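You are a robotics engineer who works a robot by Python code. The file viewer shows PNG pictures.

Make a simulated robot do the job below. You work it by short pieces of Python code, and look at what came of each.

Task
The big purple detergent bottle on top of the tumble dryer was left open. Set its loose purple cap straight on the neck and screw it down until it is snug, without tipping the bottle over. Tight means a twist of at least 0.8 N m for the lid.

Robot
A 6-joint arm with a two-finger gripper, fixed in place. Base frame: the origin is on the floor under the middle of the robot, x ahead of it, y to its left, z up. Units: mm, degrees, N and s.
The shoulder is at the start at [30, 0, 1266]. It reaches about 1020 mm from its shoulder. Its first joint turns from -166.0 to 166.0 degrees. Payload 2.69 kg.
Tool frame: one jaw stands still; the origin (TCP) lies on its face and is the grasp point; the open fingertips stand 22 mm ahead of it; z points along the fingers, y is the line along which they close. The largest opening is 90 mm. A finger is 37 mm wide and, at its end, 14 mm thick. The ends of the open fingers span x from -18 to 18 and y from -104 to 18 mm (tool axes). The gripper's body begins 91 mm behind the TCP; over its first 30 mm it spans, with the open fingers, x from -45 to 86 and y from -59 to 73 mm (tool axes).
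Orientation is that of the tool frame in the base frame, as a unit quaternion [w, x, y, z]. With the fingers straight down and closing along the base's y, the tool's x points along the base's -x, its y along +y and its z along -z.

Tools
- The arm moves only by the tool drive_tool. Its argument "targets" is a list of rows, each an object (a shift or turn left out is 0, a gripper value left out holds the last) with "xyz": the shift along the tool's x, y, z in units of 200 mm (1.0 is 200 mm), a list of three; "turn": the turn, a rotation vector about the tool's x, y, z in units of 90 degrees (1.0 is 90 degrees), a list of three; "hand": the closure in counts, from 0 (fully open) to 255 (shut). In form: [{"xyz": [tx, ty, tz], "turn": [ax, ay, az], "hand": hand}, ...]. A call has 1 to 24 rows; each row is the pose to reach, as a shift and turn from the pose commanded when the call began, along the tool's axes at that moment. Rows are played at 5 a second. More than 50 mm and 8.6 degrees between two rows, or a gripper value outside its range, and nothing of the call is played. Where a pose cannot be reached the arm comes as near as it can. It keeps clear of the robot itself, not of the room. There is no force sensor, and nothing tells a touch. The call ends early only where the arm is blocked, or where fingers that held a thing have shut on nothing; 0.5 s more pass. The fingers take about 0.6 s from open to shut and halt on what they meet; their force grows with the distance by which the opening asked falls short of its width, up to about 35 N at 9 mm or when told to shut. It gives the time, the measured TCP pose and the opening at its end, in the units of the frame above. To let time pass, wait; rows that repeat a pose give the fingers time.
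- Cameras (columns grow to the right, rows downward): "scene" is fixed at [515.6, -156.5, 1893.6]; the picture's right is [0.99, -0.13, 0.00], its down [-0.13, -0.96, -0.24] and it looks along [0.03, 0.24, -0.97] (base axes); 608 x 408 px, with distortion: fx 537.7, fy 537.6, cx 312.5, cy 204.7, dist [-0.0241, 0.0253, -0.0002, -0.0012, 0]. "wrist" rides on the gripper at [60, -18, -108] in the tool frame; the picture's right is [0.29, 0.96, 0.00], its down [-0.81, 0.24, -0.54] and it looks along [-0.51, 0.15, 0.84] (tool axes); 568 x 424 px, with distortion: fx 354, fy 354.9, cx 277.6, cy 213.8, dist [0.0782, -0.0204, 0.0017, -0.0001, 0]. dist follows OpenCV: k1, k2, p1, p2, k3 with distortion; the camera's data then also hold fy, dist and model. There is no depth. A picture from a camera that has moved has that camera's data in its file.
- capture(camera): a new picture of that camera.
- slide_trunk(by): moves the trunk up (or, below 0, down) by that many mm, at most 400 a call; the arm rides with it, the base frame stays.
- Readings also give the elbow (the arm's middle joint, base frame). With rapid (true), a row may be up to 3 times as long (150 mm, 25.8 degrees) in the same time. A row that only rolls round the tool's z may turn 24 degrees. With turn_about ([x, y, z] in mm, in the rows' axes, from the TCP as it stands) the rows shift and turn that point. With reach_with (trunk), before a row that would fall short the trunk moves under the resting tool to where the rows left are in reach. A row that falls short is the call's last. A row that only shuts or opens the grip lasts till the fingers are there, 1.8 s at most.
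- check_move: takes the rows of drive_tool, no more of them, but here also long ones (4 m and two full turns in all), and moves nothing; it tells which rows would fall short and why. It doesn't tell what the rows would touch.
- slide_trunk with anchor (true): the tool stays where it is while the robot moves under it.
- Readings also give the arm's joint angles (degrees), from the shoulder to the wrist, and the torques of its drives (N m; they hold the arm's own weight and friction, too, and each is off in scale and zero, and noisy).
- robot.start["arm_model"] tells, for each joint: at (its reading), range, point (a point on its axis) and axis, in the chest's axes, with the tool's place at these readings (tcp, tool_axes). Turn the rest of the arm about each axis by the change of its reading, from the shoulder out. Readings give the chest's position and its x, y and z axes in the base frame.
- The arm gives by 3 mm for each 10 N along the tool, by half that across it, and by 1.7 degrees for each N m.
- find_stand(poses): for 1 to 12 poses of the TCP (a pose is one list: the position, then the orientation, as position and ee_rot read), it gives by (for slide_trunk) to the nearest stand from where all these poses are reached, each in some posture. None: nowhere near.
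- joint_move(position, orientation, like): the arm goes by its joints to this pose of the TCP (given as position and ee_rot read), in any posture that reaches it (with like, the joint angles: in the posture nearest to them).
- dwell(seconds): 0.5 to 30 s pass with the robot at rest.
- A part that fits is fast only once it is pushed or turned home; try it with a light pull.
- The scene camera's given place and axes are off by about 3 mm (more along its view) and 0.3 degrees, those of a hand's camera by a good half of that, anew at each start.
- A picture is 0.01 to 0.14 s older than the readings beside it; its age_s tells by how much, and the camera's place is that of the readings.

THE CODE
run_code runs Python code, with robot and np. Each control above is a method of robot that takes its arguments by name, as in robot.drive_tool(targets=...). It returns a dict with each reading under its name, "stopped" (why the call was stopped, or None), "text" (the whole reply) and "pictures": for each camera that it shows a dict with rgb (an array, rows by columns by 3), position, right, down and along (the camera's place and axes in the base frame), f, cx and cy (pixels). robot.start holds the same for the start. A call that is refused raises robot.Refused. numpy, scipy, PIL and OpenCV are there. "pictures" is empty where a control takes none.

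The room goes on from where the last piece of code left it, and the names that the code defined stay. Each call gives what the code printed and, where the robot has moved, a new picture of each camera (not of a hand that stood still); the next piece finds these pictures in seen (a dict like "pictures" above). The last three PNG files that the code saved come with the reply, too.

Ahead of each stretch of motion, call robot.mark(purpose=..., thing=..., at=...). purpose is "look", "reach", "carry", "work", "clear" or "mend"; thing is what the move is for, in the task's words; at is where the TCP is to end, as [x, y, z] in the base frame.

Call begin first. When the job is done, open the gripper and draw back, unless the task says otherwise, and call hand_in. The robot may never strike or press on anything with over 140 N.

Request:
begin()

```text
The code runs in /workdir/runs/start0.
time: 0.0
position: [513.3, 133.6, 1357.6]
ee_rot: [-0.001, 0.0, 1.0, 0.0]
grip_width: 90.0
joint angles: [-15.4, 12.1, 0.0, 92.6, 0.0, 75.2, 15.5]
joint torques: [-0.4, -18.05, -0.94, -9.25, 0.02, -0.31, -0.05]
elbow: [150.2, 35.7, 1654.3]
trunk travel left (down, up): [-335.0, 205.0]
chest position: [2.4, 0.7, 1265.4]
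chest axes: [[1.0, -0.0002, -0.0024], [0.0002, 1.0, -0.0005], [0.0024, 0.0005, 1.0]]
at 0 s; pictures: scene, wrist
```

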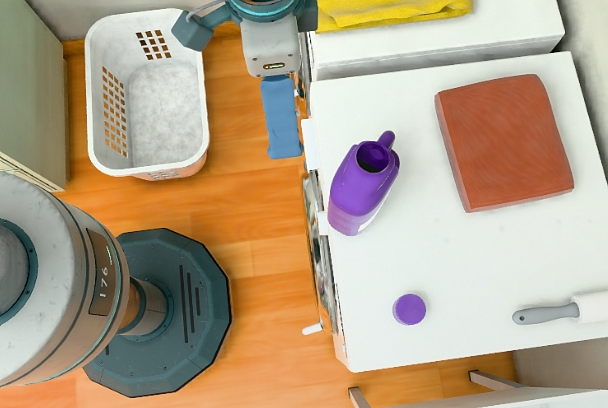

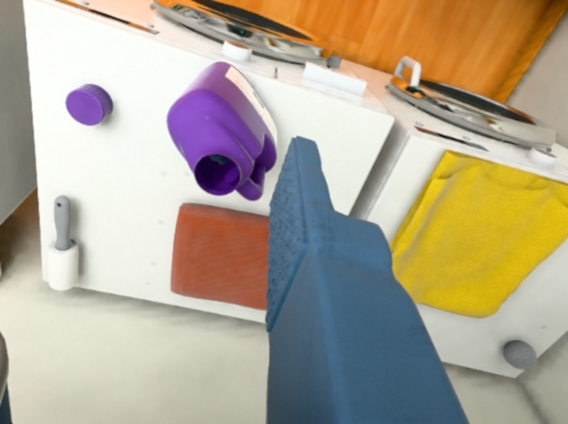

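```python
import cv2, json
from PIL import Image
s=robot.start
for k,v in s.items():
    if k!='pictures': print(k, v)
for c,p in s['pictures'].items():
    print(c,{k:v for k,v in p.items() if k!='rgb'})
def crop(p,box,sc,name):
    im=Image.fromarray(p['rgb']).crop(box)
    im=im.resize((im.width*sc,im.height*sc),Image.BICUBIC); im.save(name)
S0=s['pictures']['scene'];W0=s['pictures']['wrist']
crop(S0,(310,115,440,345),5,'a.png')
crop(W0,(50,45,290,215),5,'b.png')
```

```text
stopped None
text time: 0.0
position: [513.3, 133.6, 1357.6]
ee_rot: [-0.001, 0.0, 1.0, 0.0]
grip_width: 90.0
joint angles: [-15.4, 12.1, 0.0, 92.6, 0.0, 75.2, 15.5]
joint torques: [-0.4, -18.05, -0.94, -9.25, 0.02, -0.31, -0.05]
elbow: [150.2, 35.7, 1654.3]
trunk travel left (down, up): [-335.0, 205.0]
chest position: [2.4, 0.7, 1265.4]
chest axes: [[1.0, -0.0002, -0.0024], [0.0002, 1.0, -0.0005], [0.0024, 0.0005, 1.0]]
time 0.0
position [513.3, 133.6, 1357.6]
ee_rot [-0.001, 0.0, 1.0, 0.0]
grip_width 90.0
joint angles [-15.4, 12.1, 0.0, 92.6, 0.0, 75.2, 15.5]
joint torques [-0.4, -18.05, -0.94, -9.25, 0.02, -0.31, -0.05]
elbow [150.2, 35.7, 1654.3]
trunk travel left (down, up) [-335.0, 205.0]
chest position [2.4, 0.7, 1265.4]
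chest axes [[1.0, -0.0002, -0.0024], [0.0002, 1.0, -0.0005], [0.0024, 0.0005, 1.0]]
arm_model {'at': [-15.45, 12.11, 0.0, 92.62, -0.03, 75.19, 15.46], 'range': [[-164.0, 164.0], [-84.0, 118.0], [0.0, 0.0], [2.0, 147.0], [-164.0, 164.0], [-115.0, 115.0], [-172.0, 172.0]], 'point': [[27.3, -0.6, -172.4], [26.9, -0.7, 0.7], [51.2, 6.1, 119.8], [145.2, 32.1, 389.3], [266.6, 65.6, 397.4], [504.1, 131.2, 333.3], [504.3, 131.3, 263.3]], 'axis': [[0.0024, 0.0005, -1.0], [-0.2664, 0.9639, -0.0001], [0.0, 0.0, 0.0], [-0.2664, 0.9639, -0.0001], [0.9328, 0.2578, -0.2518], [-0.2665, 0.9638, -0.0007], [0.0039, 0.0004, -1.0]], 'slides': [False, False, False, False, False, False, False], 'tcp': [505.0, 131.3, 95.3], 'tool_axes': [[-1.0, 0.0001, -0.0039], [0.0001, 1.0, 0.0004], [0.0039, 0.0004, -1.0]]}
scene {'position': array([ 515.6, -156.5, 1893.6]), 'right': array([ 0.991 , -0.1336,  0.    ]), 'down': array([-0.1296, -0.9611, -0.2439]), 'along': array([ 0.0326,  0.2417, -0.9698]), 'f': 537.7, 'cx': 312.5, 'cy': 204.7, 'fy': 537.6, 'dist': array([-0.0241,  0.0253, -0.0002, -0.0012,  0.    ]), 'model': 'radial', 'age_s': 0.068}
wrist {'position': array([ 451.7,  114.7, 1464.8]), 'right': array([-2.878e-01,  9.577e-01, -2.000e-04]), 'down': array([0.8098, 0.2434, 0.5338]), 'along': array([ 0.5113,  0.1535, -0.8456]), 'f': 354.0, 'cx': 277.6, 'cy': 213.8, 'fy': 354.9, 'dist': array([ 0.0782, -0.0204,  0.0017, -0.0001,  0.    ]), 'model': 'radial', 'age_s': 0.032}
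at 0 s; pictures: a.png, b.png
```

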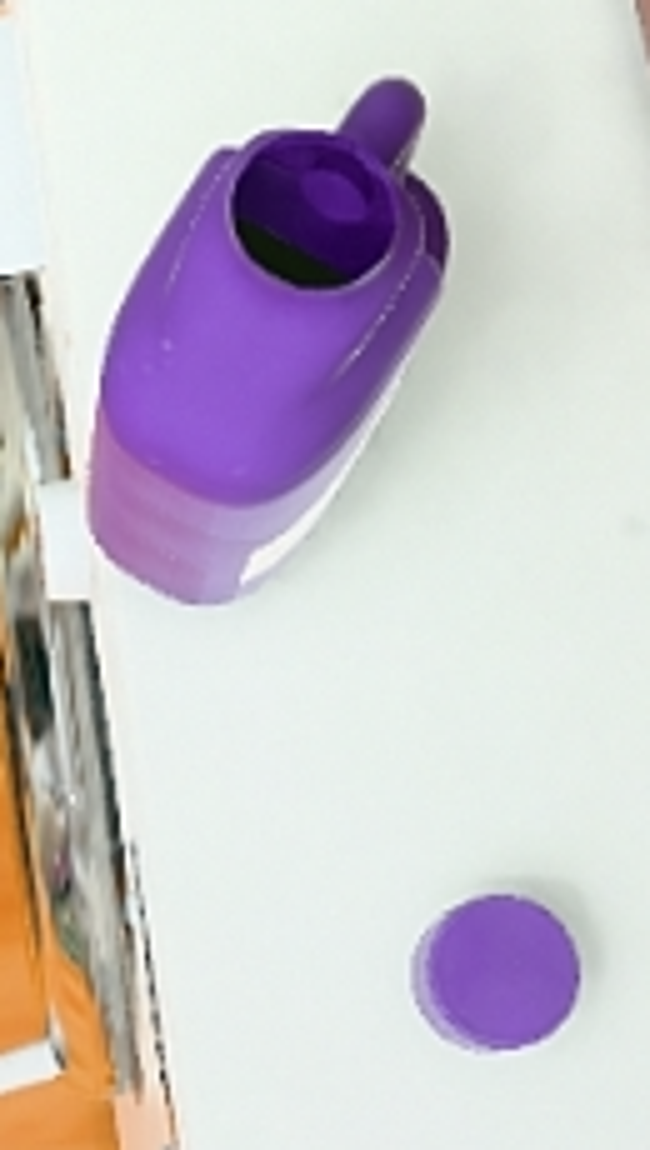

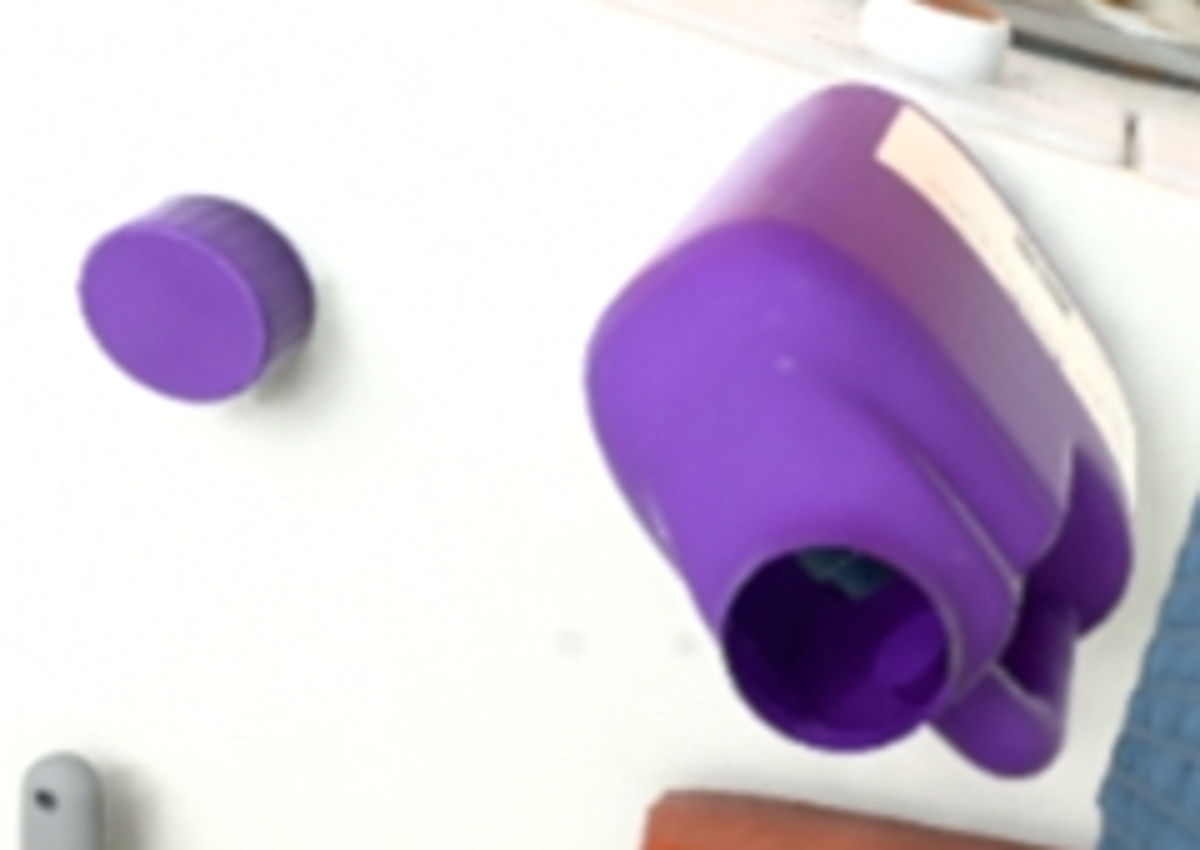

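```python
from scipy.spatial.transform import Rotation as Rot
from scipy.optimize import least_squares
np.set_printoptions(precision=2,suppress=True)
def KK(p): return np.array([[p['f'],0,p['cx']],[0,p.get('fy',p['f']),p['cy']],[0,0,1.]])
def RR(p):
    R=np.array([p['right'],p['down'],p['along']],float)
    u,_,vt=np.linalg.svd(R); return u@vt
def ray(p,uv):
    uv=np.array(uv,float).reshape(-1,1,2)
    n=cv2.undistortPoints(uv,KK(p),np.array(p['dist'],float)).reshape(-1,2)
    d=np.c_[n,np.ones(len(n))]@RR(p)
    return d/np.linalg.norm(d,axis=1)[:,None]
def proj(p,X):
    X=np.array(X,float).reshape(-1,3)
    Xc=(X-p['position'])@RR(p).T
    uv,_=cv2.projectPoints(Xc,np.zeros(3),np.zeros(3),KK(p),np.array(p['dist'],float))
    return uv.reshape(-1,2)
def onz(p,uv,z):
    d=ray(p,uv); t=(z-p['position'][2])/d[:,2]; return p['position']+d*t[:,None]
def tri(obs):
    A=np.zeros((3,3));b=np.zeros(3)
    for p,uv in obs:
        d=ray(p,uv)[0];M=np.eye(3)-np.outer(d,d);A+=M;b+=M@p['position']
    X=np.linalg.solve(A,b)
    return X,[proj(p,X)[0]-uv for p,uv in obs]
def sa(x,y): return np.array([310+(x+.5)/5-.5,115+(y+.5)/5-.5])
def wb(x,y): return np.array([50+(x+.5)/5-.5,45+(y+.5)/5-.5])
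print('cap top',tri([(S0,sa(505,971)),(W0,wb(173,313))]))
print('neck',tri([(S0,sa(314,210)),(W0,wb(837,647))]))
print('handle',tri([(S0,sa(395,105)),(W0,wb(1015,735))]))
print('corner',tri([(S0,(310,82)),(W0,(395,117))]))
print('hole',tri([(S0,(521,317.5)),(W0,wb(45,798))]))
crop(S0,(345,120,409,184),14,'a.png')
crop(W0,(180,140,270,210),12,'b.png')
```

```text
cap top (array([ 697.97, -127.85,  894.15]), [array([-1.5 ,  1.09]), array([0.89, 2.24])])
neck (array([ 642.21,  101.92, 1103.05]), [array([-1.27,  1.7 ]), array([1.34, 2.63])])
handle (array([ 683.4 ,  151.64, 1048.19]), [array([-1.44,  2.43]), array([1.79, 3.  ])])
corner (array([579.73, 372.12, 839.69]), [array([-0.84,  1.8 ]), array([1.27, 2.  ])])
hole (array([ 897.36, -171.24,  890.85]), [array([-1.24,  1.27]), array([0.92, 1.61])])
at 0 s; pictures: a.png, b.png
```

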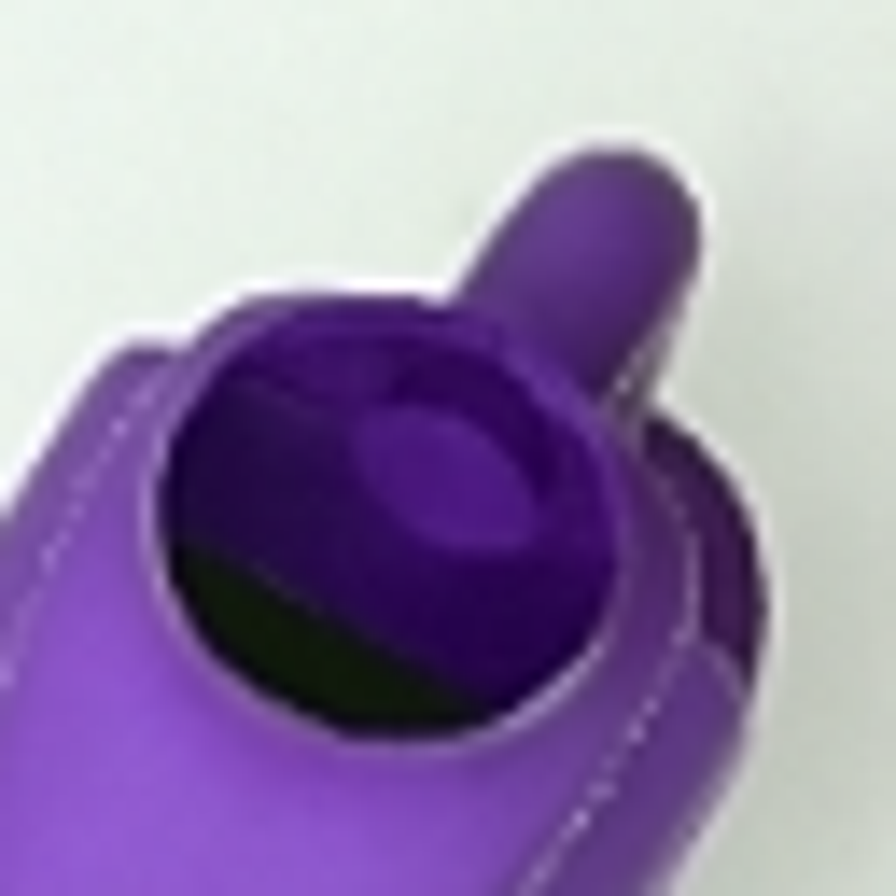

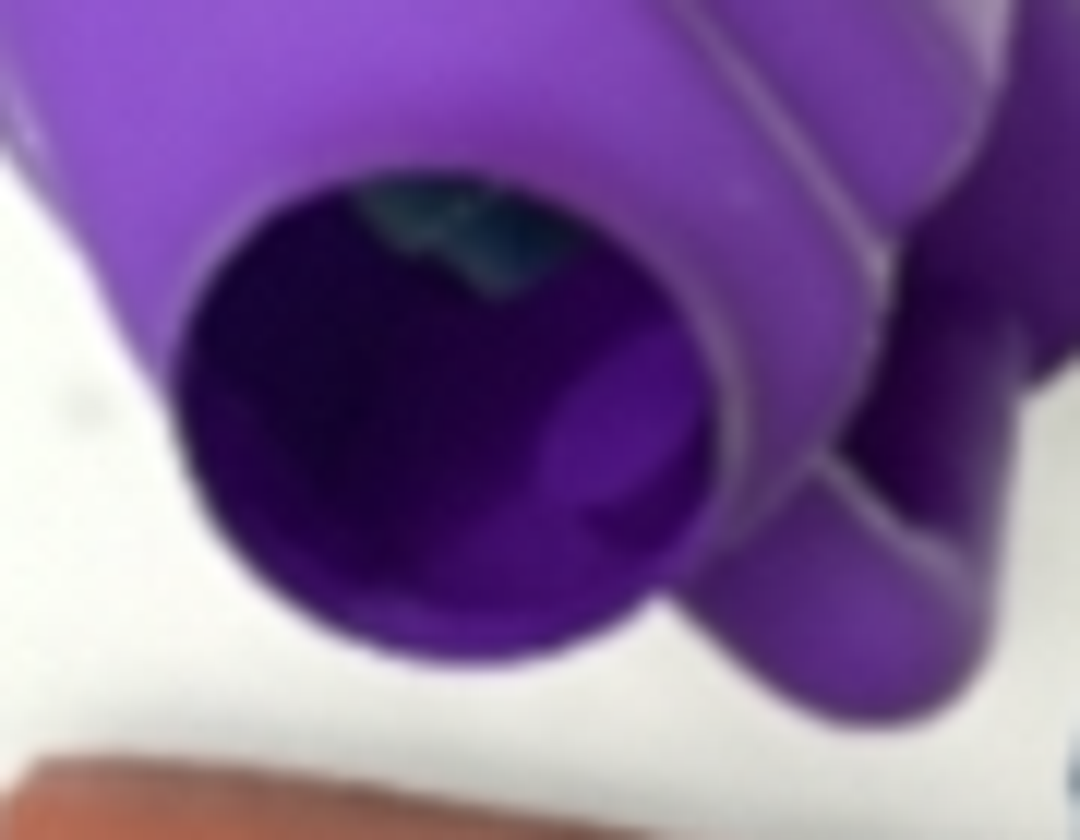

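```python
def qR(q): return Rot.from_quat([q[1],q[2],q[3],q[0]])
R0=Rot.from_quat([0,1,0,0])
def Ry(yaw): return Rot.from_euler('z',yaw,degrees=True)*R0
def yawof(r):
    m=(qR(r['ee_rot'])*R0.inv()); return m.as_euler('zyx',degrees=True)
def rows_for(poses,p0,r0,hand=None):
    rows=[]
    for P,R in poses:
        row={'xyz':(r0.inv().apply(np.array(P)-p0)/200).tolist(),'turn':((r0.inv()*R).as_rotvec(degrees=True)/90).tolist()}
        if hand is not None: row['hand']=hand
        rows.append(row)
    return rows
def ease(n,a=0.25):
    t=np.linspace(0,1,1001); v=np.minimum(1,np.minimum(t,1-t)/a); s=np.cumsum(v); s/=s[-1]
    return np.interp(np.arange(1,n+1)/n,t,s)
print(onz(S0,[sa(230,500),sa(110,420),sa(320,450),sa(440,270),sa(220,155)],1010))
print(onz(S0,[sa(200,603),sa(92,530)],860))
p0=np.array(s['position']);r0=qR(s['ee_rot'])
P1=np.array([660,-126,1170.])
poses=[(p0+(P1-p0)*u,Ry(90*u)) for u in ease(15)]
rows=rows_for(poses,p0,r0,0)
print(robot.check_move(targets=rows)['text'])
def pq(P,R):
    q=R.as_quat(); return list(map(float,P))+[q[3],q[0],q[1],q[2]]
print(robot.find_stand(poses=[pq([668,-128,880],Ry(90)),pq([642,74,1180],Ry(170)),pq([642,130,1100],Ry(0)),pq([670,102,1100],Ry(-90))]))
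```

```text
[[ 615.07   36.93 1010.  ]
 [ 578.9    69.98 1010.  ]
 [ 648.     50.05 1010.  ]
 [ 699.43  107.76 1010.  ]
 [ 630.54  159.47 1010.  ]]
[[614.01  30.47 860.  ]
 [576.25  65.05 860.  ]]
every row is in reach
{'stopped': None, 'text': 'by: 0.0', 'by': 0.0, 'pictures': {}}
at 0 s; pictures: scene, wrist
```

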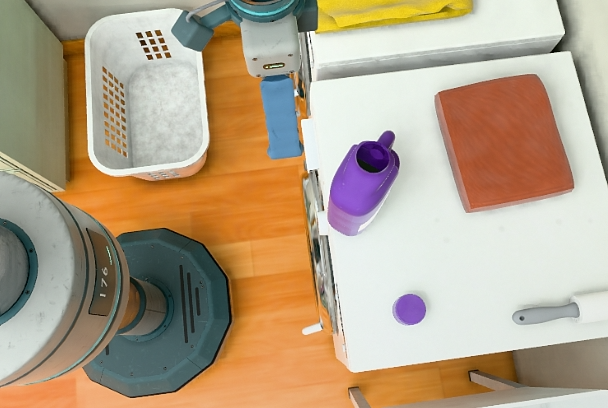

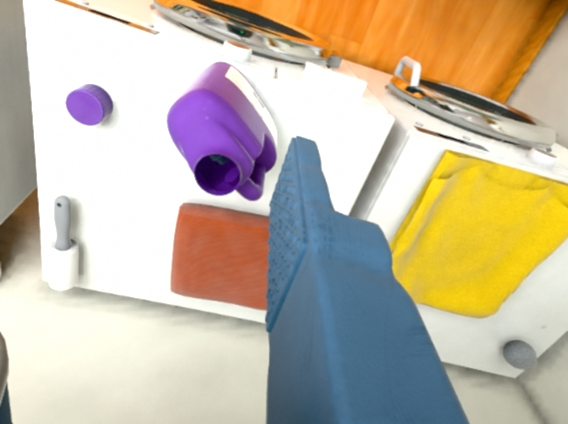

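```python
YG=105
P1=np.array([665,-130,1170.])
poses=[(p0+(P1-p0)*u,Ry(YG*u)) for u in ease(17)]
rows=rows_for(poses,p0,r0,0)
robot.mark(purpose='reach',thing='purple cap',at=[667,-136,885])
def show(r):
    print(r['stopped'],'t',r['time'],'pos',r['position'],'ypr',yawof(r),'w',r['grip_width'],'\n q',r['joint angles'],'\n tau',r['joint torques'])
r=robot.drive_tool(targets=rows); show(r); r1=r
print(r['pictures'].keys())
```

```text
None t 4.6 pos [662.1, -130.9, 1172.9] ypr [105.11  -0.23   0.11] w 90.0 
 q [11.8, 39.8, 0.0, 77.9, 0.2, 62.0, -117.0] 
 tau [-0.55, -27.89, -0.89, -8.74, 0.05, -0.29, 0.04]
dict_keys([])
at 5 s; pictures: scene, wrist
```

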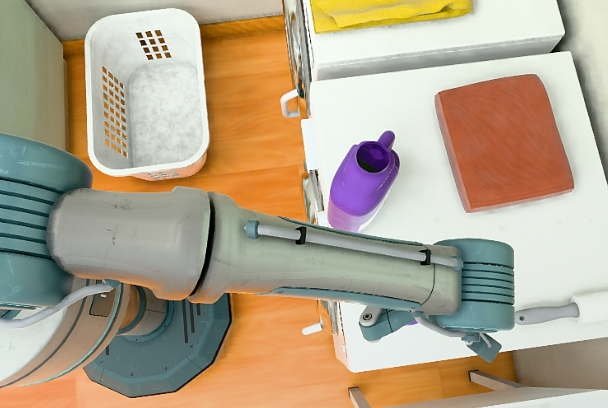

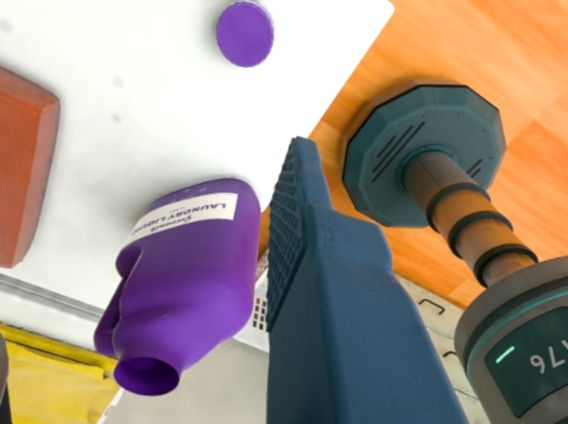

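```python
W1=seen['wrist'];S1=seen['scene']
print({k:v for k,v in W1.items() if k!='rgb'}); print(r['text'])
crop(W1,(205,0,285,75),12,'a.png')
crop(W1,(85,310,215,405),9,'b.png')
crop(W0,(58,76,122,134),14,'c.png')
```

```text
{'position': array([ 693.8, -185.4, 1279.7]), 'right': array([-0.85, -0.53, -0.  ]), 'down': array([-0.45,  0.72,  0.54]), 'along': array([-0.28,  0.46, -0.84]), 'f': 354.0, 'cx': 277.6, 'cy': 213.8, 'fy': 354.9, 'dist': array([ 0.08, -0.02,  0.  , -0.  ,  0.  ]), 'model': 'radial', 'age_s': 0.016}
time: 4.6
position: [662.1, -130.9, 1172.9]
ee_rot: [-0.002, 0.794, -0.608, 0.001]
grip_width: 90.0
joint angles: [11.8, 39.8, 0.0, 77.9, 0.2, 62.0, -117.0]
joint torques: [-0.55, -27.89, -0.89, -8.74, 0.05, -0.29, 0.04]
elbow: [311.5, -60.1, 1550.8]
joints allow a turn about the tool's z of: [290.0, -50.0]
trunk travel left (down, up): [-335.0, 205.0]
chest position: [5.5, -0.8, 1265.5]
chest axes: [[1.0, 0.0, -0.0035], [0.0, 1.0, 0.0006], [0.0035, -0.0006, 1.0]]
at 5 s; pictures: a.png, b.png, c.png
```

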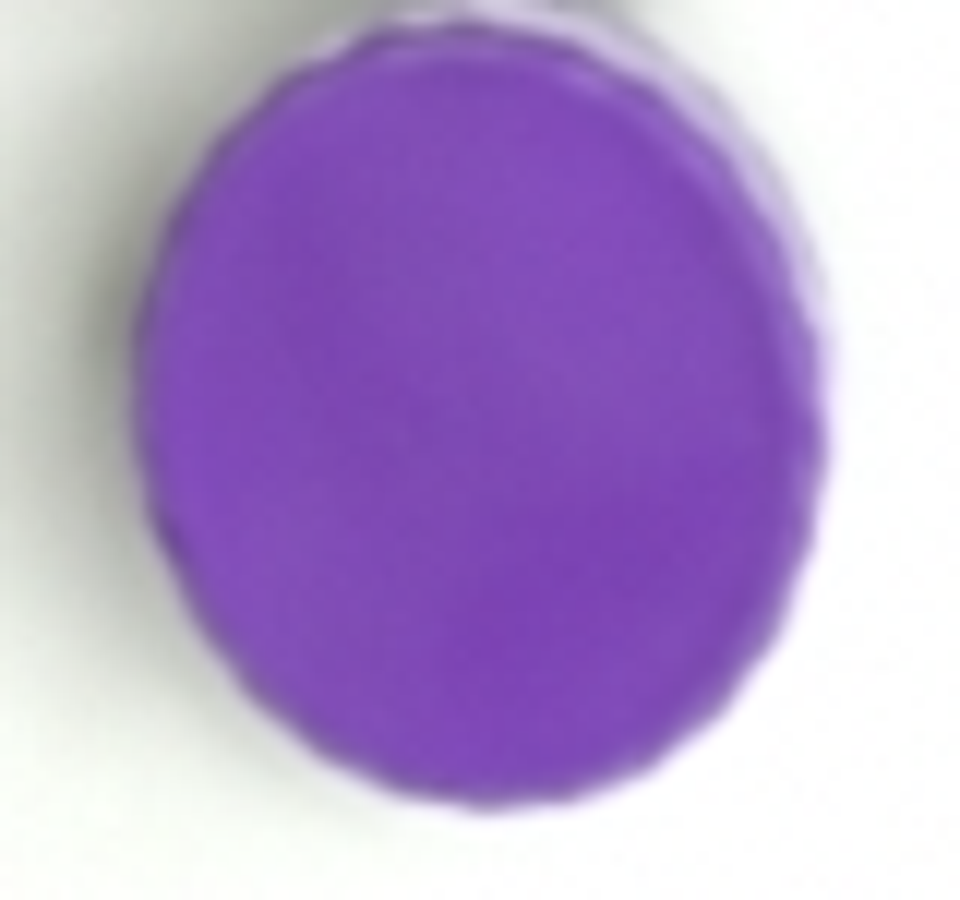

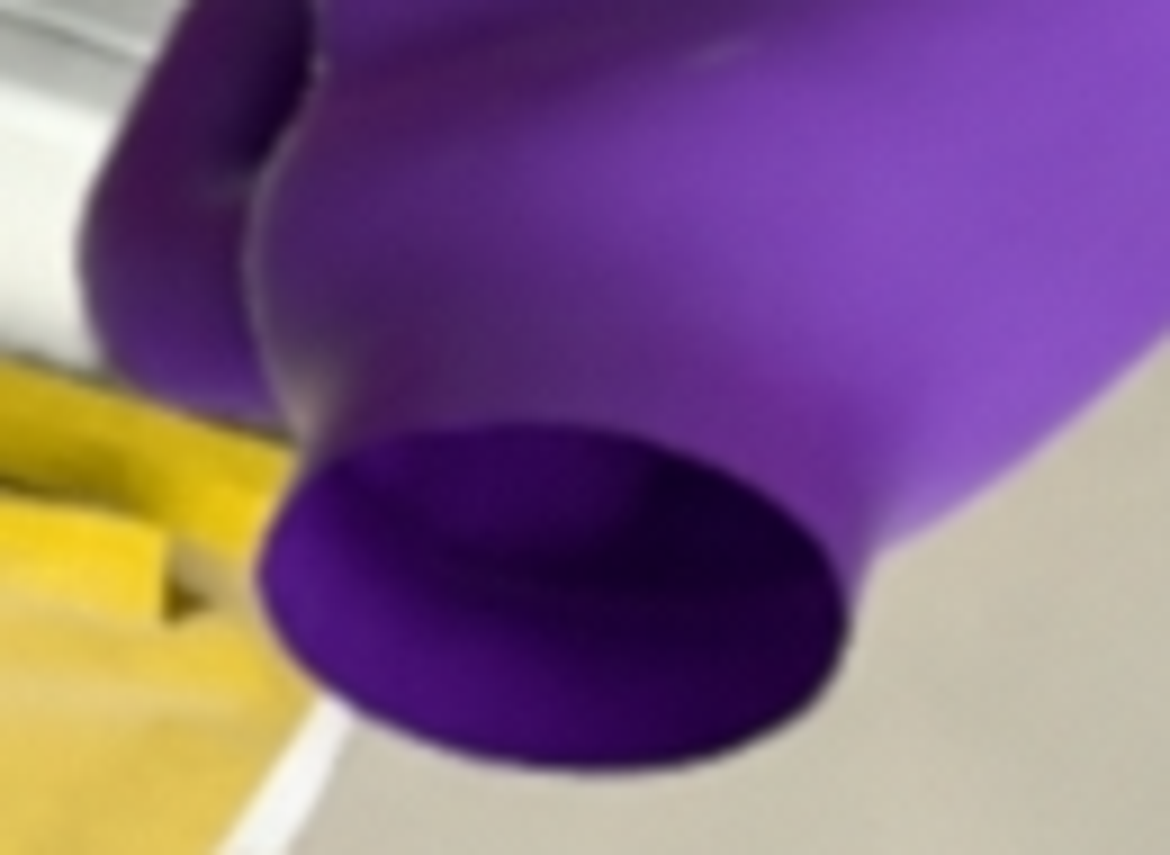

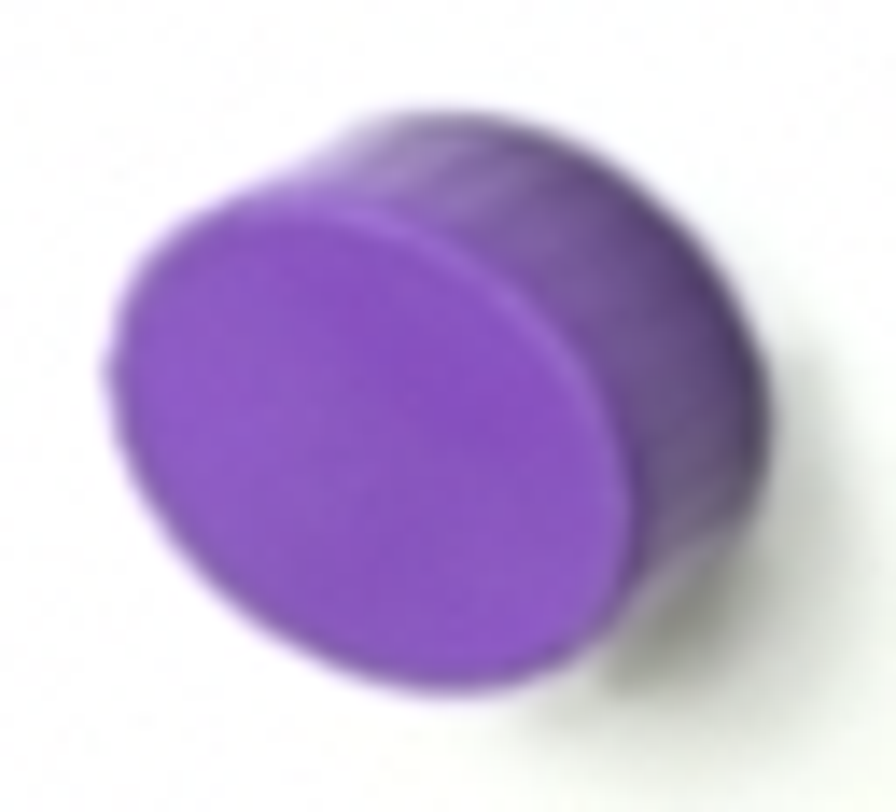

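```python
def cp(pts,x0,y0,sc): return (np.array(pts,float)+.5)/sc-.5+[x0,y0]
obs=[]
obs.append(('capT','W1',cp([(470,20),(600,55),(700,125),(785,270),(823,440),(780,630),(660,762),(500,810),(330,755),(205,630),(133,390),(175,220),(290,85)],205,0,12)))
obs.append(('capT','W0',cp([(105,370),(140,275),(210,215),(300,195),(420,222),(530,305),(610,420),(637,520),(605,625),(540,678),(450,697),(330,668),(220,590),(140,480)],58,76,14)))
obs.append(('capB','W0',cp([(440,107),(540,122),(640,180),(720,265),(765,370),(770,450)],58,76,14)))
obs.append(('capT','S0',cp([(505,894),(560,917),(581,972),(560,1025),(505,1049),(450,1025),(428,972),(450,917)],310,115,5)))
obs.append(('neck','W1',cp([(258,575),(285,505),(350,455),(440,428),(530,421),(640,435),(740,480),(815,550),(848,625),(815,705),(720,755),(600,772),(470,757),(360,715),(290,650)],85,310,9)))
obs.append(('neck','W0',cp([(172,400),(200,290),(290,203),(420,168),(550,195),(665,280),(722,420),(700,540),(600,635),(470,665),(330,630),(215,525)],180,140,12)))
obs.append(('neck','S0',cp([(160,500),(195,400),(270,330),(380,300),(500,330),(585,410),(620,530),(590,640),(510,715),(400,742),(280,712),(195,625)],345,120,14)))
cams={'W0':W0,'W1':W1,'S0':S0}
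def adj(p,d):
    R=RR(p); R2=Rot.from_rotvec(d[3:6],degrees=True).as_matrix()@R
    q=dict(p); q['position']=p['position']+d[:3]@R; q['right'],q['down'],q['along']=R2; return q
def unpack(x):
    return {'capT':(x[0],x[1],x[2],x[3]),'capB':(x[0],x[1],x[4],x[3]),'neck':tuple(x[5:9])}
def res(x):
    C=unpack(x); out=[]
    for n,c,uv in obs:
        p=adj(cams[c],x[9:15] if c[0]=='W' else x[15:21])
        cx,cy,cz,rr=C[n]
        X=onz(p,uv,cz); d=X[:,:2]-[cx,cy]; L=np.linalg.norm(d,axis=1)
        Y=np.c_[np.array([cx,cy])+d/L[:,None]*rr,np.full(len(L),cz)]
        out+=list(np.linalg.norm(proj(p,Y)-uv,axis=1)*np.sign(L-rr)/0.6)
    out+=list(x[9:12]/1.7)+list(x[12:15]/0.17)+list(x[15:18]/[3,3,5])+list(x[18:21]/0.3)
    return np.array(out)
x0=np.r_[698,-128,890,28,860,642,102,1103,25,np.zeros(12)]
def fit():
    f=least_squares(res,x0); sd=np.sqrt(np.diag(np.linalg.inv(f.jac.T@f.jac)))
    print('cap',f.x[:5],sd[:5]);print('neck',f.x[5:9],sd[5:9]);print('w',f.x[9:15],'s',f.x[15:21],'rms',np.sqrt(np.mean(f.fun[:-12]**2))*.6); return f
f=fit()
```

```text
cap [ 699.4  -130.89  890.01   27.8   850.29] [0.53 0.86 4.15 0.24 4.38]
neck [ 642.36  100.18 1102.77   25.63] [0.63 0.55 2.29 0.16]
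w [-0.08  0.77  0.47  0.07  0.04  0.03] s [-0.75  0.91 -0.47  0.24  0.06  0.03] rms 0.23800086902128972
at 5 s; pictures: none, as the robot has not moved
```

```python
crop(S0,(165,0,335,170),6,'a.png')
crop(S1,(345,230,525,375),6,'b.png')
crop(W1,(0,0,568,424),2,'c.png')
def toolpts(r,X): return np.array(r['position'])+qR(r['ee_rot']).apply(X)
print(proj(S0,toolpts(s,[[18,-104,22],[-18,-104,22],[18,-90,22],[18,0,22],[-18,0,22],[18,-104,-50],[18,-59,-91]])))
```

```text
[[271.14 167.84]
 [303.92 163.66]
 [269.67 155.77]
 [260.62  81.47]
 [292.05  77.65]
 [265.69 144.53]
 [256.38  82.25]]
at 5 s; pictures: a.png, b.png, c.png
```

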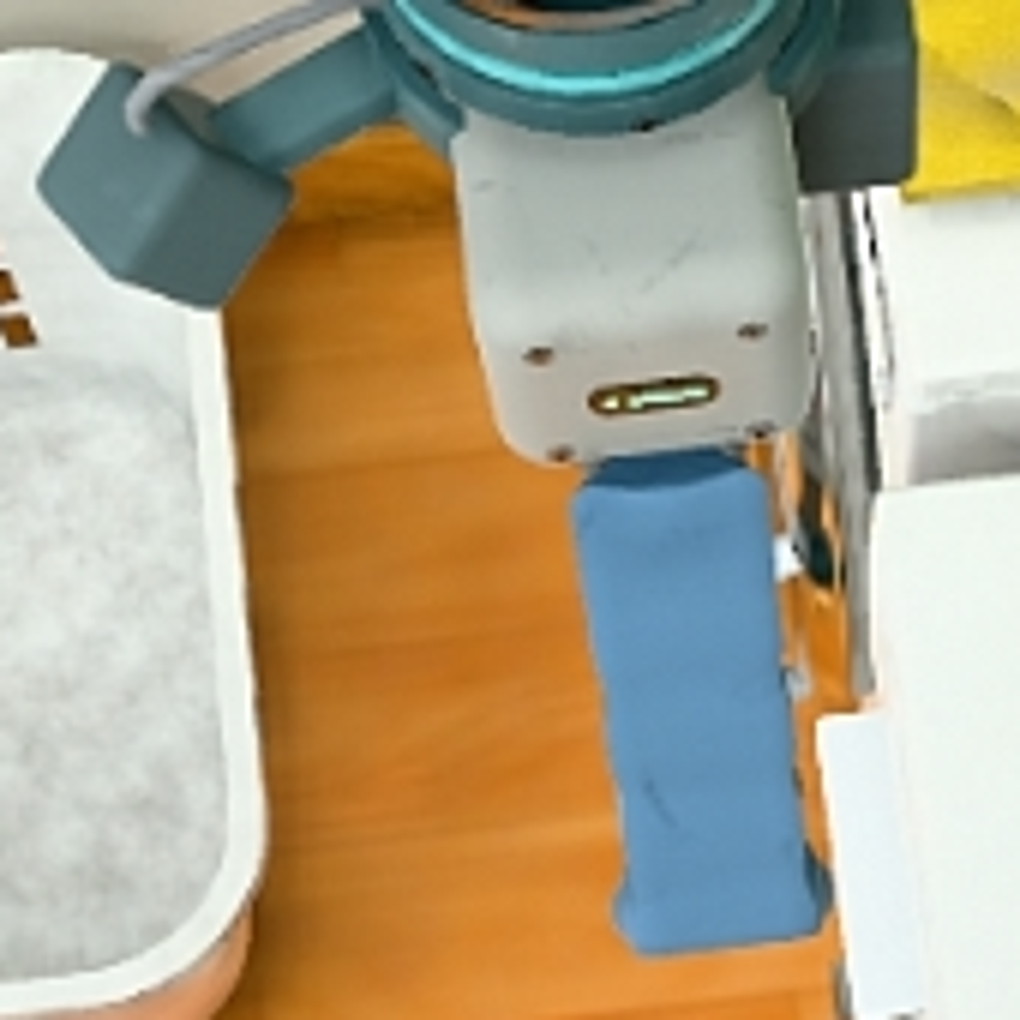

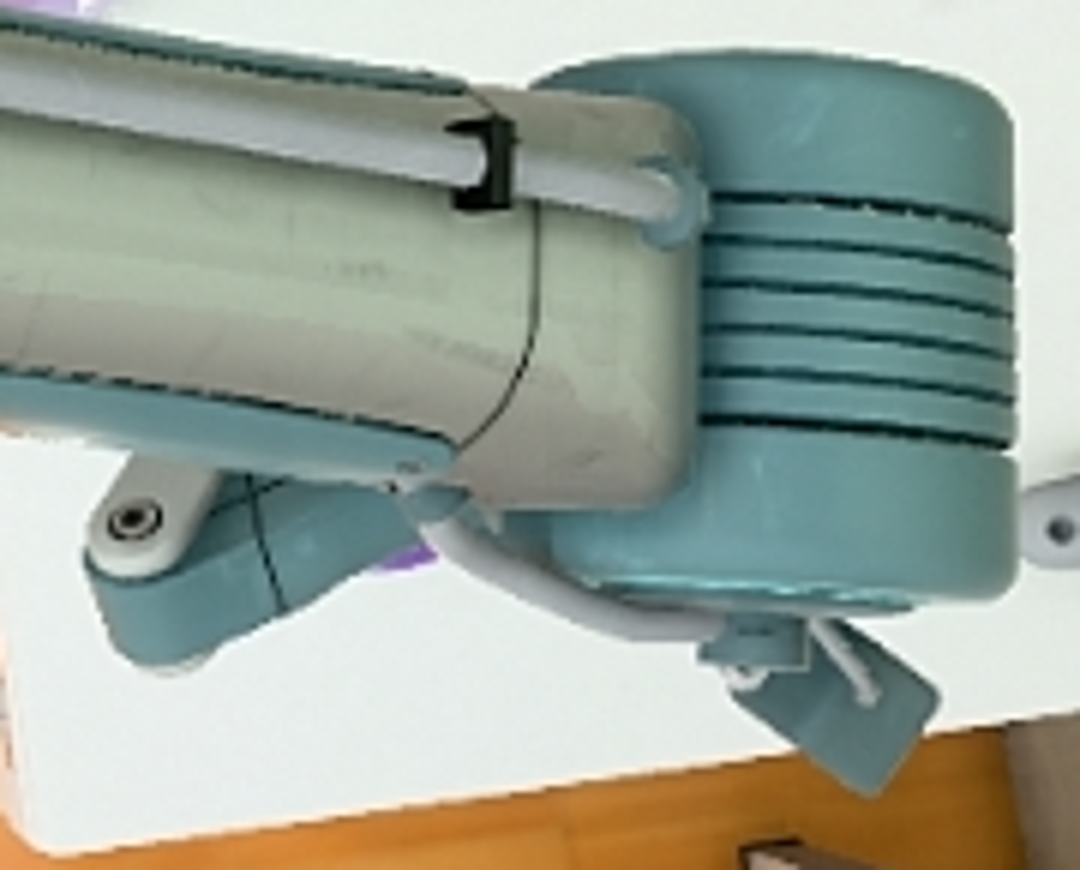

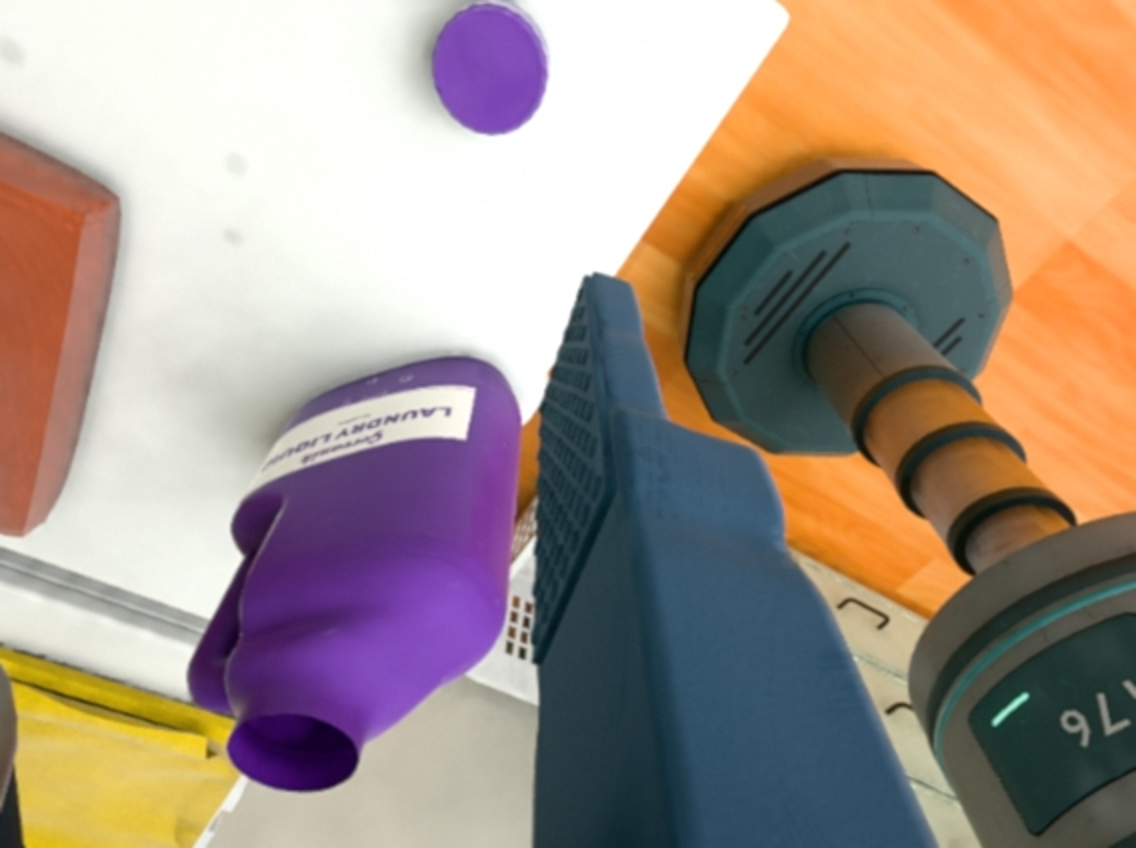

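```python
def go(P,yaw,n,hand=None,h0=None,a=0.25):
    global r
    p0=np.array(r['position']);r0=qR(r['ee_rot']); R1=Ry(yaw); dv=(r0.inv()*R1).as_rotvec()
    us=ease(n,a)
    rows=rows_for([(p0+(np.array(P)-p0)*u,r0*Rot.from_rotvec(dv*u)) for u in us],p0,r0,hand)
    if h0 is not None:
        for row,u in zip(rows,us): row['hand']=int(round(h0+(hand-h0)*u))
    r=robot.drive_tool(targets=rows); show(r); return r
cap=np.array([699.4,-130.9,0])
P=cap+Ry(YG).apply([0,31,0]);P[2]=950
print(P)
r2=go(P,YG,9,hand=45,h0=0)
```

```text
[ 669.46 -138.92  950.  ]
None t 6.8 pos [668.3, -140.1, 948.2] ypr [104.95   0.32  -0.04] w 74.2 
 q [12.3, 59.2, 0.0, 78.3, -0.3, 42.6, -117.2] 
 tau [-0.1, -32.35, -0.73, -6.55, 0.02, -0.29, 0.08]
at 7 s; pictures: scene, wrist
```

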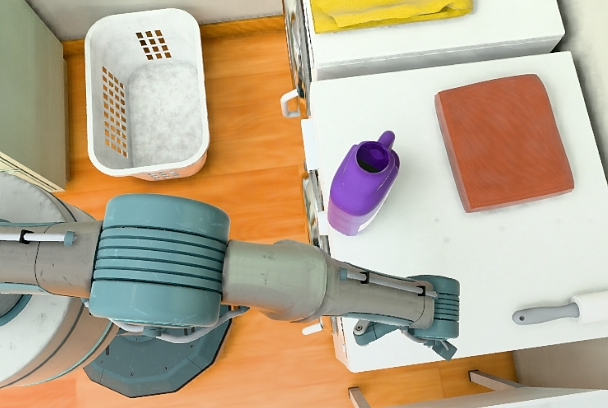

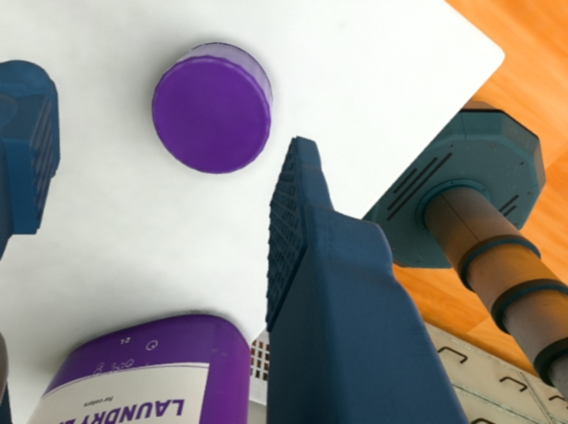

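```python
W2=seen['wrist'];cams['W2']=W2
crop(W2,(140,30,290,185),7,'a.png')
crop(W2,(0,45,110,275),5,'b.png')
crop(W2,(250,125,400,345),5,'c.png')
```

```text
at 7 s; pictures: a.png, b.png, c.png
```

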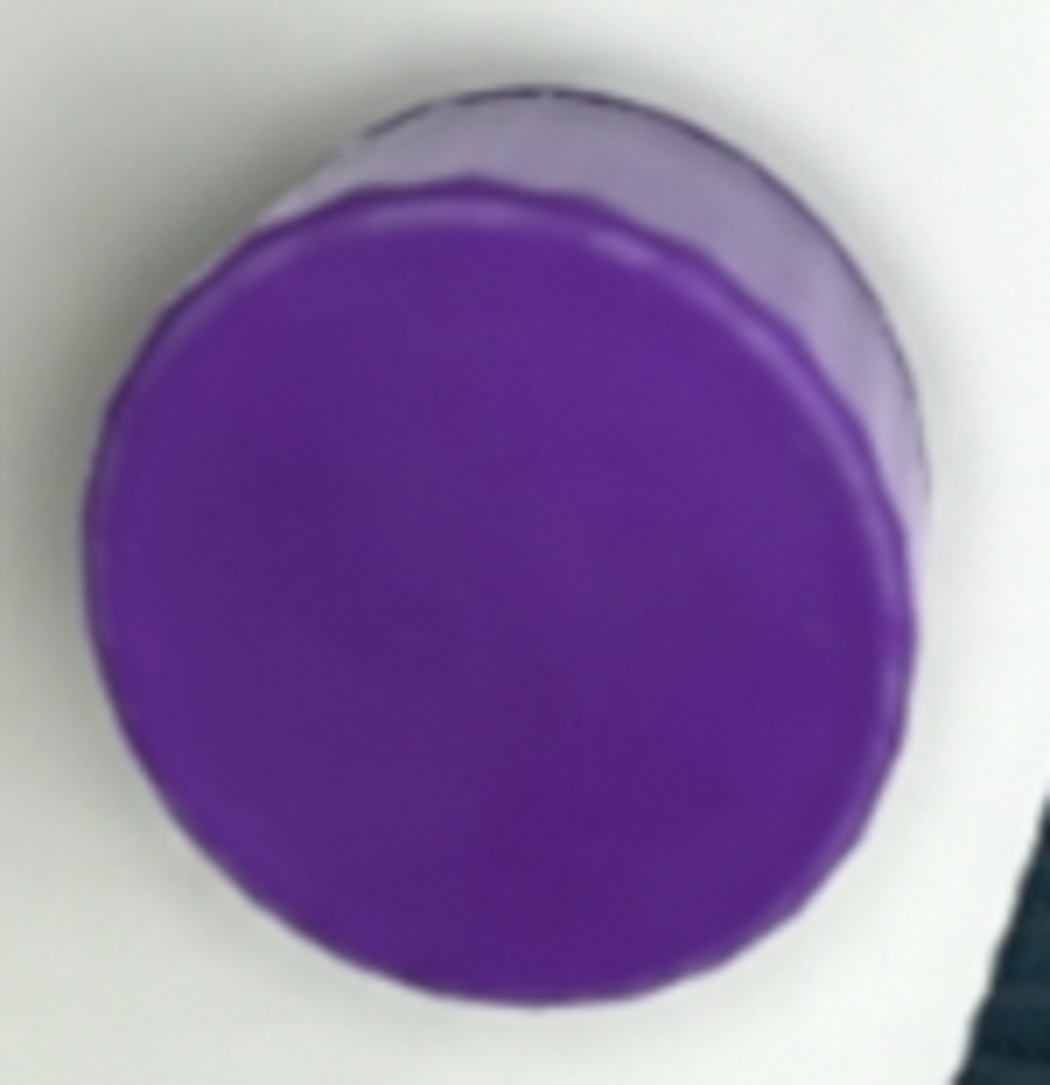

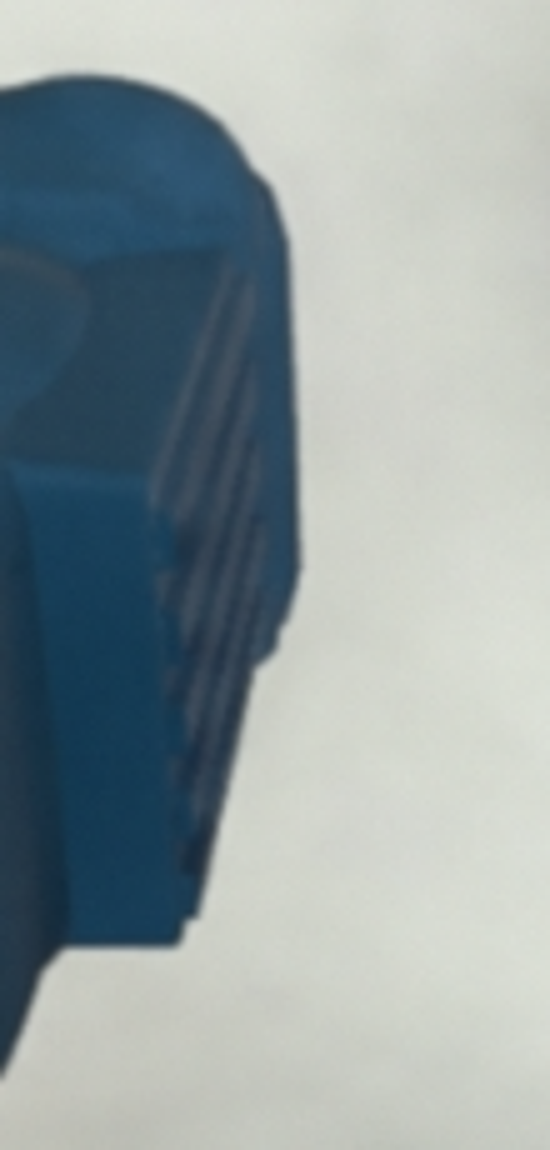

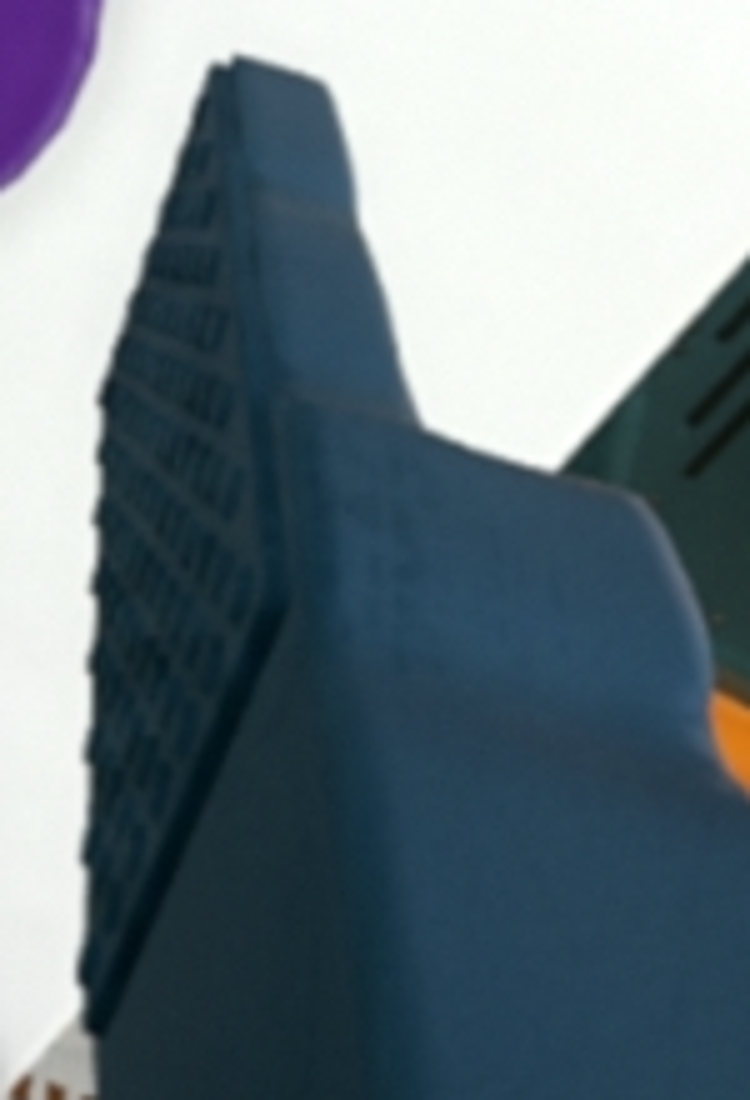

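```python
obs.append(('capT','W2',cp([(475,177),(595,200),(705,250),(797,330),(867,430),(906,535),(917,642),(902,745),(862,838),(800,912),(722,967),(635,997),(538,1008),(435,994),(340,960),(255,905),(180,830),(122,735),(90,630),(82,525),(105,412),(160,315),(245,237),(355,188)],140,30,7)))
obs.append(('capB','W2',cp([(370,132),(450,100),(540,87),(640,103),(730,143),(810,210),(875,297),(915,390),(930,480)],140,30,7)))
f=fit()
def totool(p,rd):
    R=qR(rd['ee_rot']).inv(); q=dict(p); q['position']=R.apply(p['position']-np.array(rd['position']))
    for k in('right','down','along'): q[k]=R.apply(p[k])
    return q
WT=totool(W2,r2); print(WT['position'],WT['along'])
def onax(p,uv,ax,v):
    d=ray(p,uv); t=(v-p['position'][ax])/d[:,ax]; return p['position']+d*t[:,None]
fx=cp([(215,65),(100,400),(82,1020),(262,590)],250,125,5)
print('fixed y=0',onax(WT,fx,1,0)); print(onax(WT,fx[[0,3]],0,16),onax(WT,fx[[1,2]],0,-16))
mv=cp([(235,255),(155,480),(255,175),(190,935),(262,640),(300,570)],0,45,5)
for w in (12,15,18): print(w,onax(WT,mv[:3],0,w),onax(WT,mv[3:],0,-w))
print('cap in tool',qR(r2['ee_rot']).inv().apply(f.x[:3]-r2['position']))
```

```text
cap [ 699.61 -130.95  890.66   27.93  851.59] [0.51 0.46 1.87 0.14 2.02]
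neck [ 642.14  100.07 1102.78   25.6 ] [0.33 0.34 1.72 0.13]
w [0.38 0.99 0.74 0.03 0.1  0.09] s [-0.99  1.01 -0.46  0.25  0.05  0.11] rms 0.28951748104027303
[  60.29  -18.87 -109.05] [-0.51  0.15  0.84]
fixed y=0 [[ 17.1    0.    17.6 ]
 [-13.78   0.    18.6 ]
 [-12.59   0.   -46.24]
 [ 16.52   0.   -46.21]]
[[ 16.     0.48  20.81]
 [ 16.     0.22 -45.47]] [[-16.     0.57  22.43]
 [-16.     0.88 -43.3 ]]
12 [[ 12.   -77.67   4.13]
 [ 12.   -66.67 -24.87]
 [ 12.   -83.34  17.94]] [[-12.   -64.   -29.26]
 [-12.   -75.05  -0.02]
 [-12.   -77.46   9.79]]
15 [[ 15.   -74.02  -2.9 ]
 [ 15.   -63.7  -30.1 ]
 [ 15.   -79.34  10.05]] [[-15.   -65.87 -25.95]
 [-15.   -77.39   4.51]
 [-15.   -79.89  14.73]]
18 [[ 18.   -70.37  -9.93]
 [ 18.   -60.73 -35.33]
 [ 18.   -75.33   2.16]] [[-18.   -67.75 -22.63]
 [-18.   -79.72   9.03]
 [-18.   -82.33  19.66]]
cap in tool [ -0.72 -32.93  57.36]
at 7 s; pictures: none, as the robot has not moved
```

```python
def comp(cmd,meas,P,R):
    p0=np.array(meas['position']);r0=qR(meas['ee_rot'])
    return cmd[0]+cmd[1].apply(r0.inv().apply(P-p0)), cmd[1]*r0.inv()*R
cmd=(np.array(s['position']),R0)
cmd=comp(cmd,s,P1,Ry(YG)); print(cmd[0]-r1['position'],(cmd[1]*R0.inv()).as_euler('zyx',degrees=True))
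cmd=comp(cmd,r1,P,Ry(YG)); print(cmd[0]-r2['position'],(cmd[1]*R0.inv()).as_euler('zyx',degrees=True))
cmd=(np.array(r2['position']),Rot.concatenate([cmd[1],qR(r2['ee_rot'])]).mean())
def play(poses,hands=None,**kw):
    global cmd,r
    rows=rows_for(poses,cmd[0],cmd[1])
    if hands is not None:
        for row,h in zip(rows,hands):
            if h is not None: row['hand']=h
    r=robot.drive_tool(targets=rows,**kw); cmd=(np.array(poses[-1][0],float),poses[-1][1]); show(r)
    print(' meas-cmd',np.array(r['position'])-cmd[0],(qR(r['ee_rot'])*cmd[1].inv()).as_rotvec(degrees=True))
    return r
def line(P,R,n,a=0.25,frm=None):
    p0,r0=frm or cmd; dv=(r0.inv()*R).as_rotvec()
    return [(p0+(np.array(P)-p0)*u,r0*Rot.from_rotvec(dv*u)) for u in ease(n,a)]
G=np.array([699.6,-131,884.])+Ry(YG).apply([0,29.3,0])
poses=line(G,Ry(YG),5,0.4)
robot.mark(purpose='reach',thing='purple cap',at=G.tolist())
r3=play(poses+[poses[-1]]*2,[45,45,50,55,60,90,255])
```

```text
[ 3.27  0.9  -2.6 ] [105.    -0.11   0.  ]
[ 3.96  1.63 -0.79] [104.89   0.12  -0.11]
None t 9.6 pos [671.1, -136.7, 884.1] ypr [104.95   0.09   0.07] w 57.5 
 q [12.1, 66.2, 0.0, 75.1, 0.0, 38.5, -117.2] 
 tau [-0.2, -32.83, -0.79, -6.01, 0.12, -0.37, -0.11]
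 meas-cmd [-0.2   1.88  0.1 ] [ 0.07  0.09 -0.05]
at 10 s; pictures: scene, wrist
```

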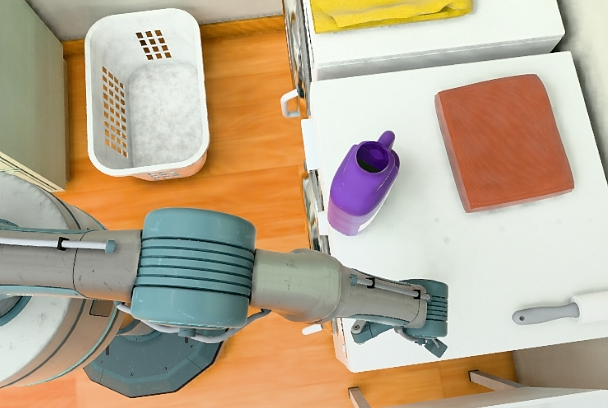

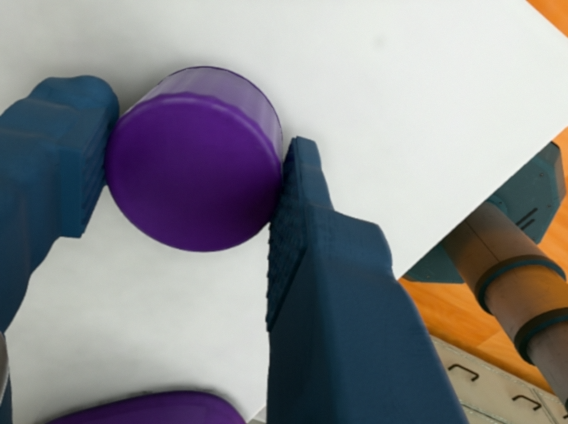

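```python
W3=seen['wrist'];cams['W3']=W3
def crop2(p,box,sc,name,g=0.6,curves=()):
    im=Image.fromarray(p['rgb']).crop(box); im=im.resize((im.width*sc,im.height*sc),Image.BICUBIC)
    a=(255*(np.array(im)/255.)**g).astype(np.uint8).copy()
    for uv,col in curves:
        for u in (np.array(uv)-box[:2]+.5)*sc-.5: cv2.circle(a,(int(round(u[0])),int(round(u[1]))),2,col,-1)
    Image.fromarray(a).save(name)
crop2(W3,(90,55,300,265),5,'a.png')
def circ(c,rr,n=60):
    t=np.linspace(0,2*np.pi,n,endpoint=False); return np.array(c)+np.c_[rr*np.cos(t),rr*np.sin(t),0*t]
pw=adj(W3,f.x[9:15])
crop2(W3,(90,55,300,265),5,'b.png',curves=[(proj(pw,circ(f.x[:3],f.x[3])),(0,255,0)),(proj(pw,circ([*f.x[:2],f.x[4]],f.x[3])),(255,0,0))])
print(totool(W3,r3)['position'],totool(W1,r1)['position'],totool(W0,s)['position'])
for i in range(3):
    c=robot.capture(camera='wrist'); print(c.keys(), c.get('position'), c['pictures']['wrist']['position'], c.get('joint torques'))
```

```text
[  60.85  -17.52 -108.12] [  60.79  -16.86 -106.78] [  61.81  -18.9  -107.08]
dict_keys(['stopped', 'text', 'taken', 'pictures']) None [ 703.9 -191.1  992.1] None
dict_keys(['stopped', 'text', 'taken', 'pictures']) None [ 703.9 -191.1  992.1] None
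dict_keys(['stopped', 'text', 'taken', 'pictures']) None [ 703.9 -191.1  992.1] None
at 10 s; pictures: a.png, b.png
```

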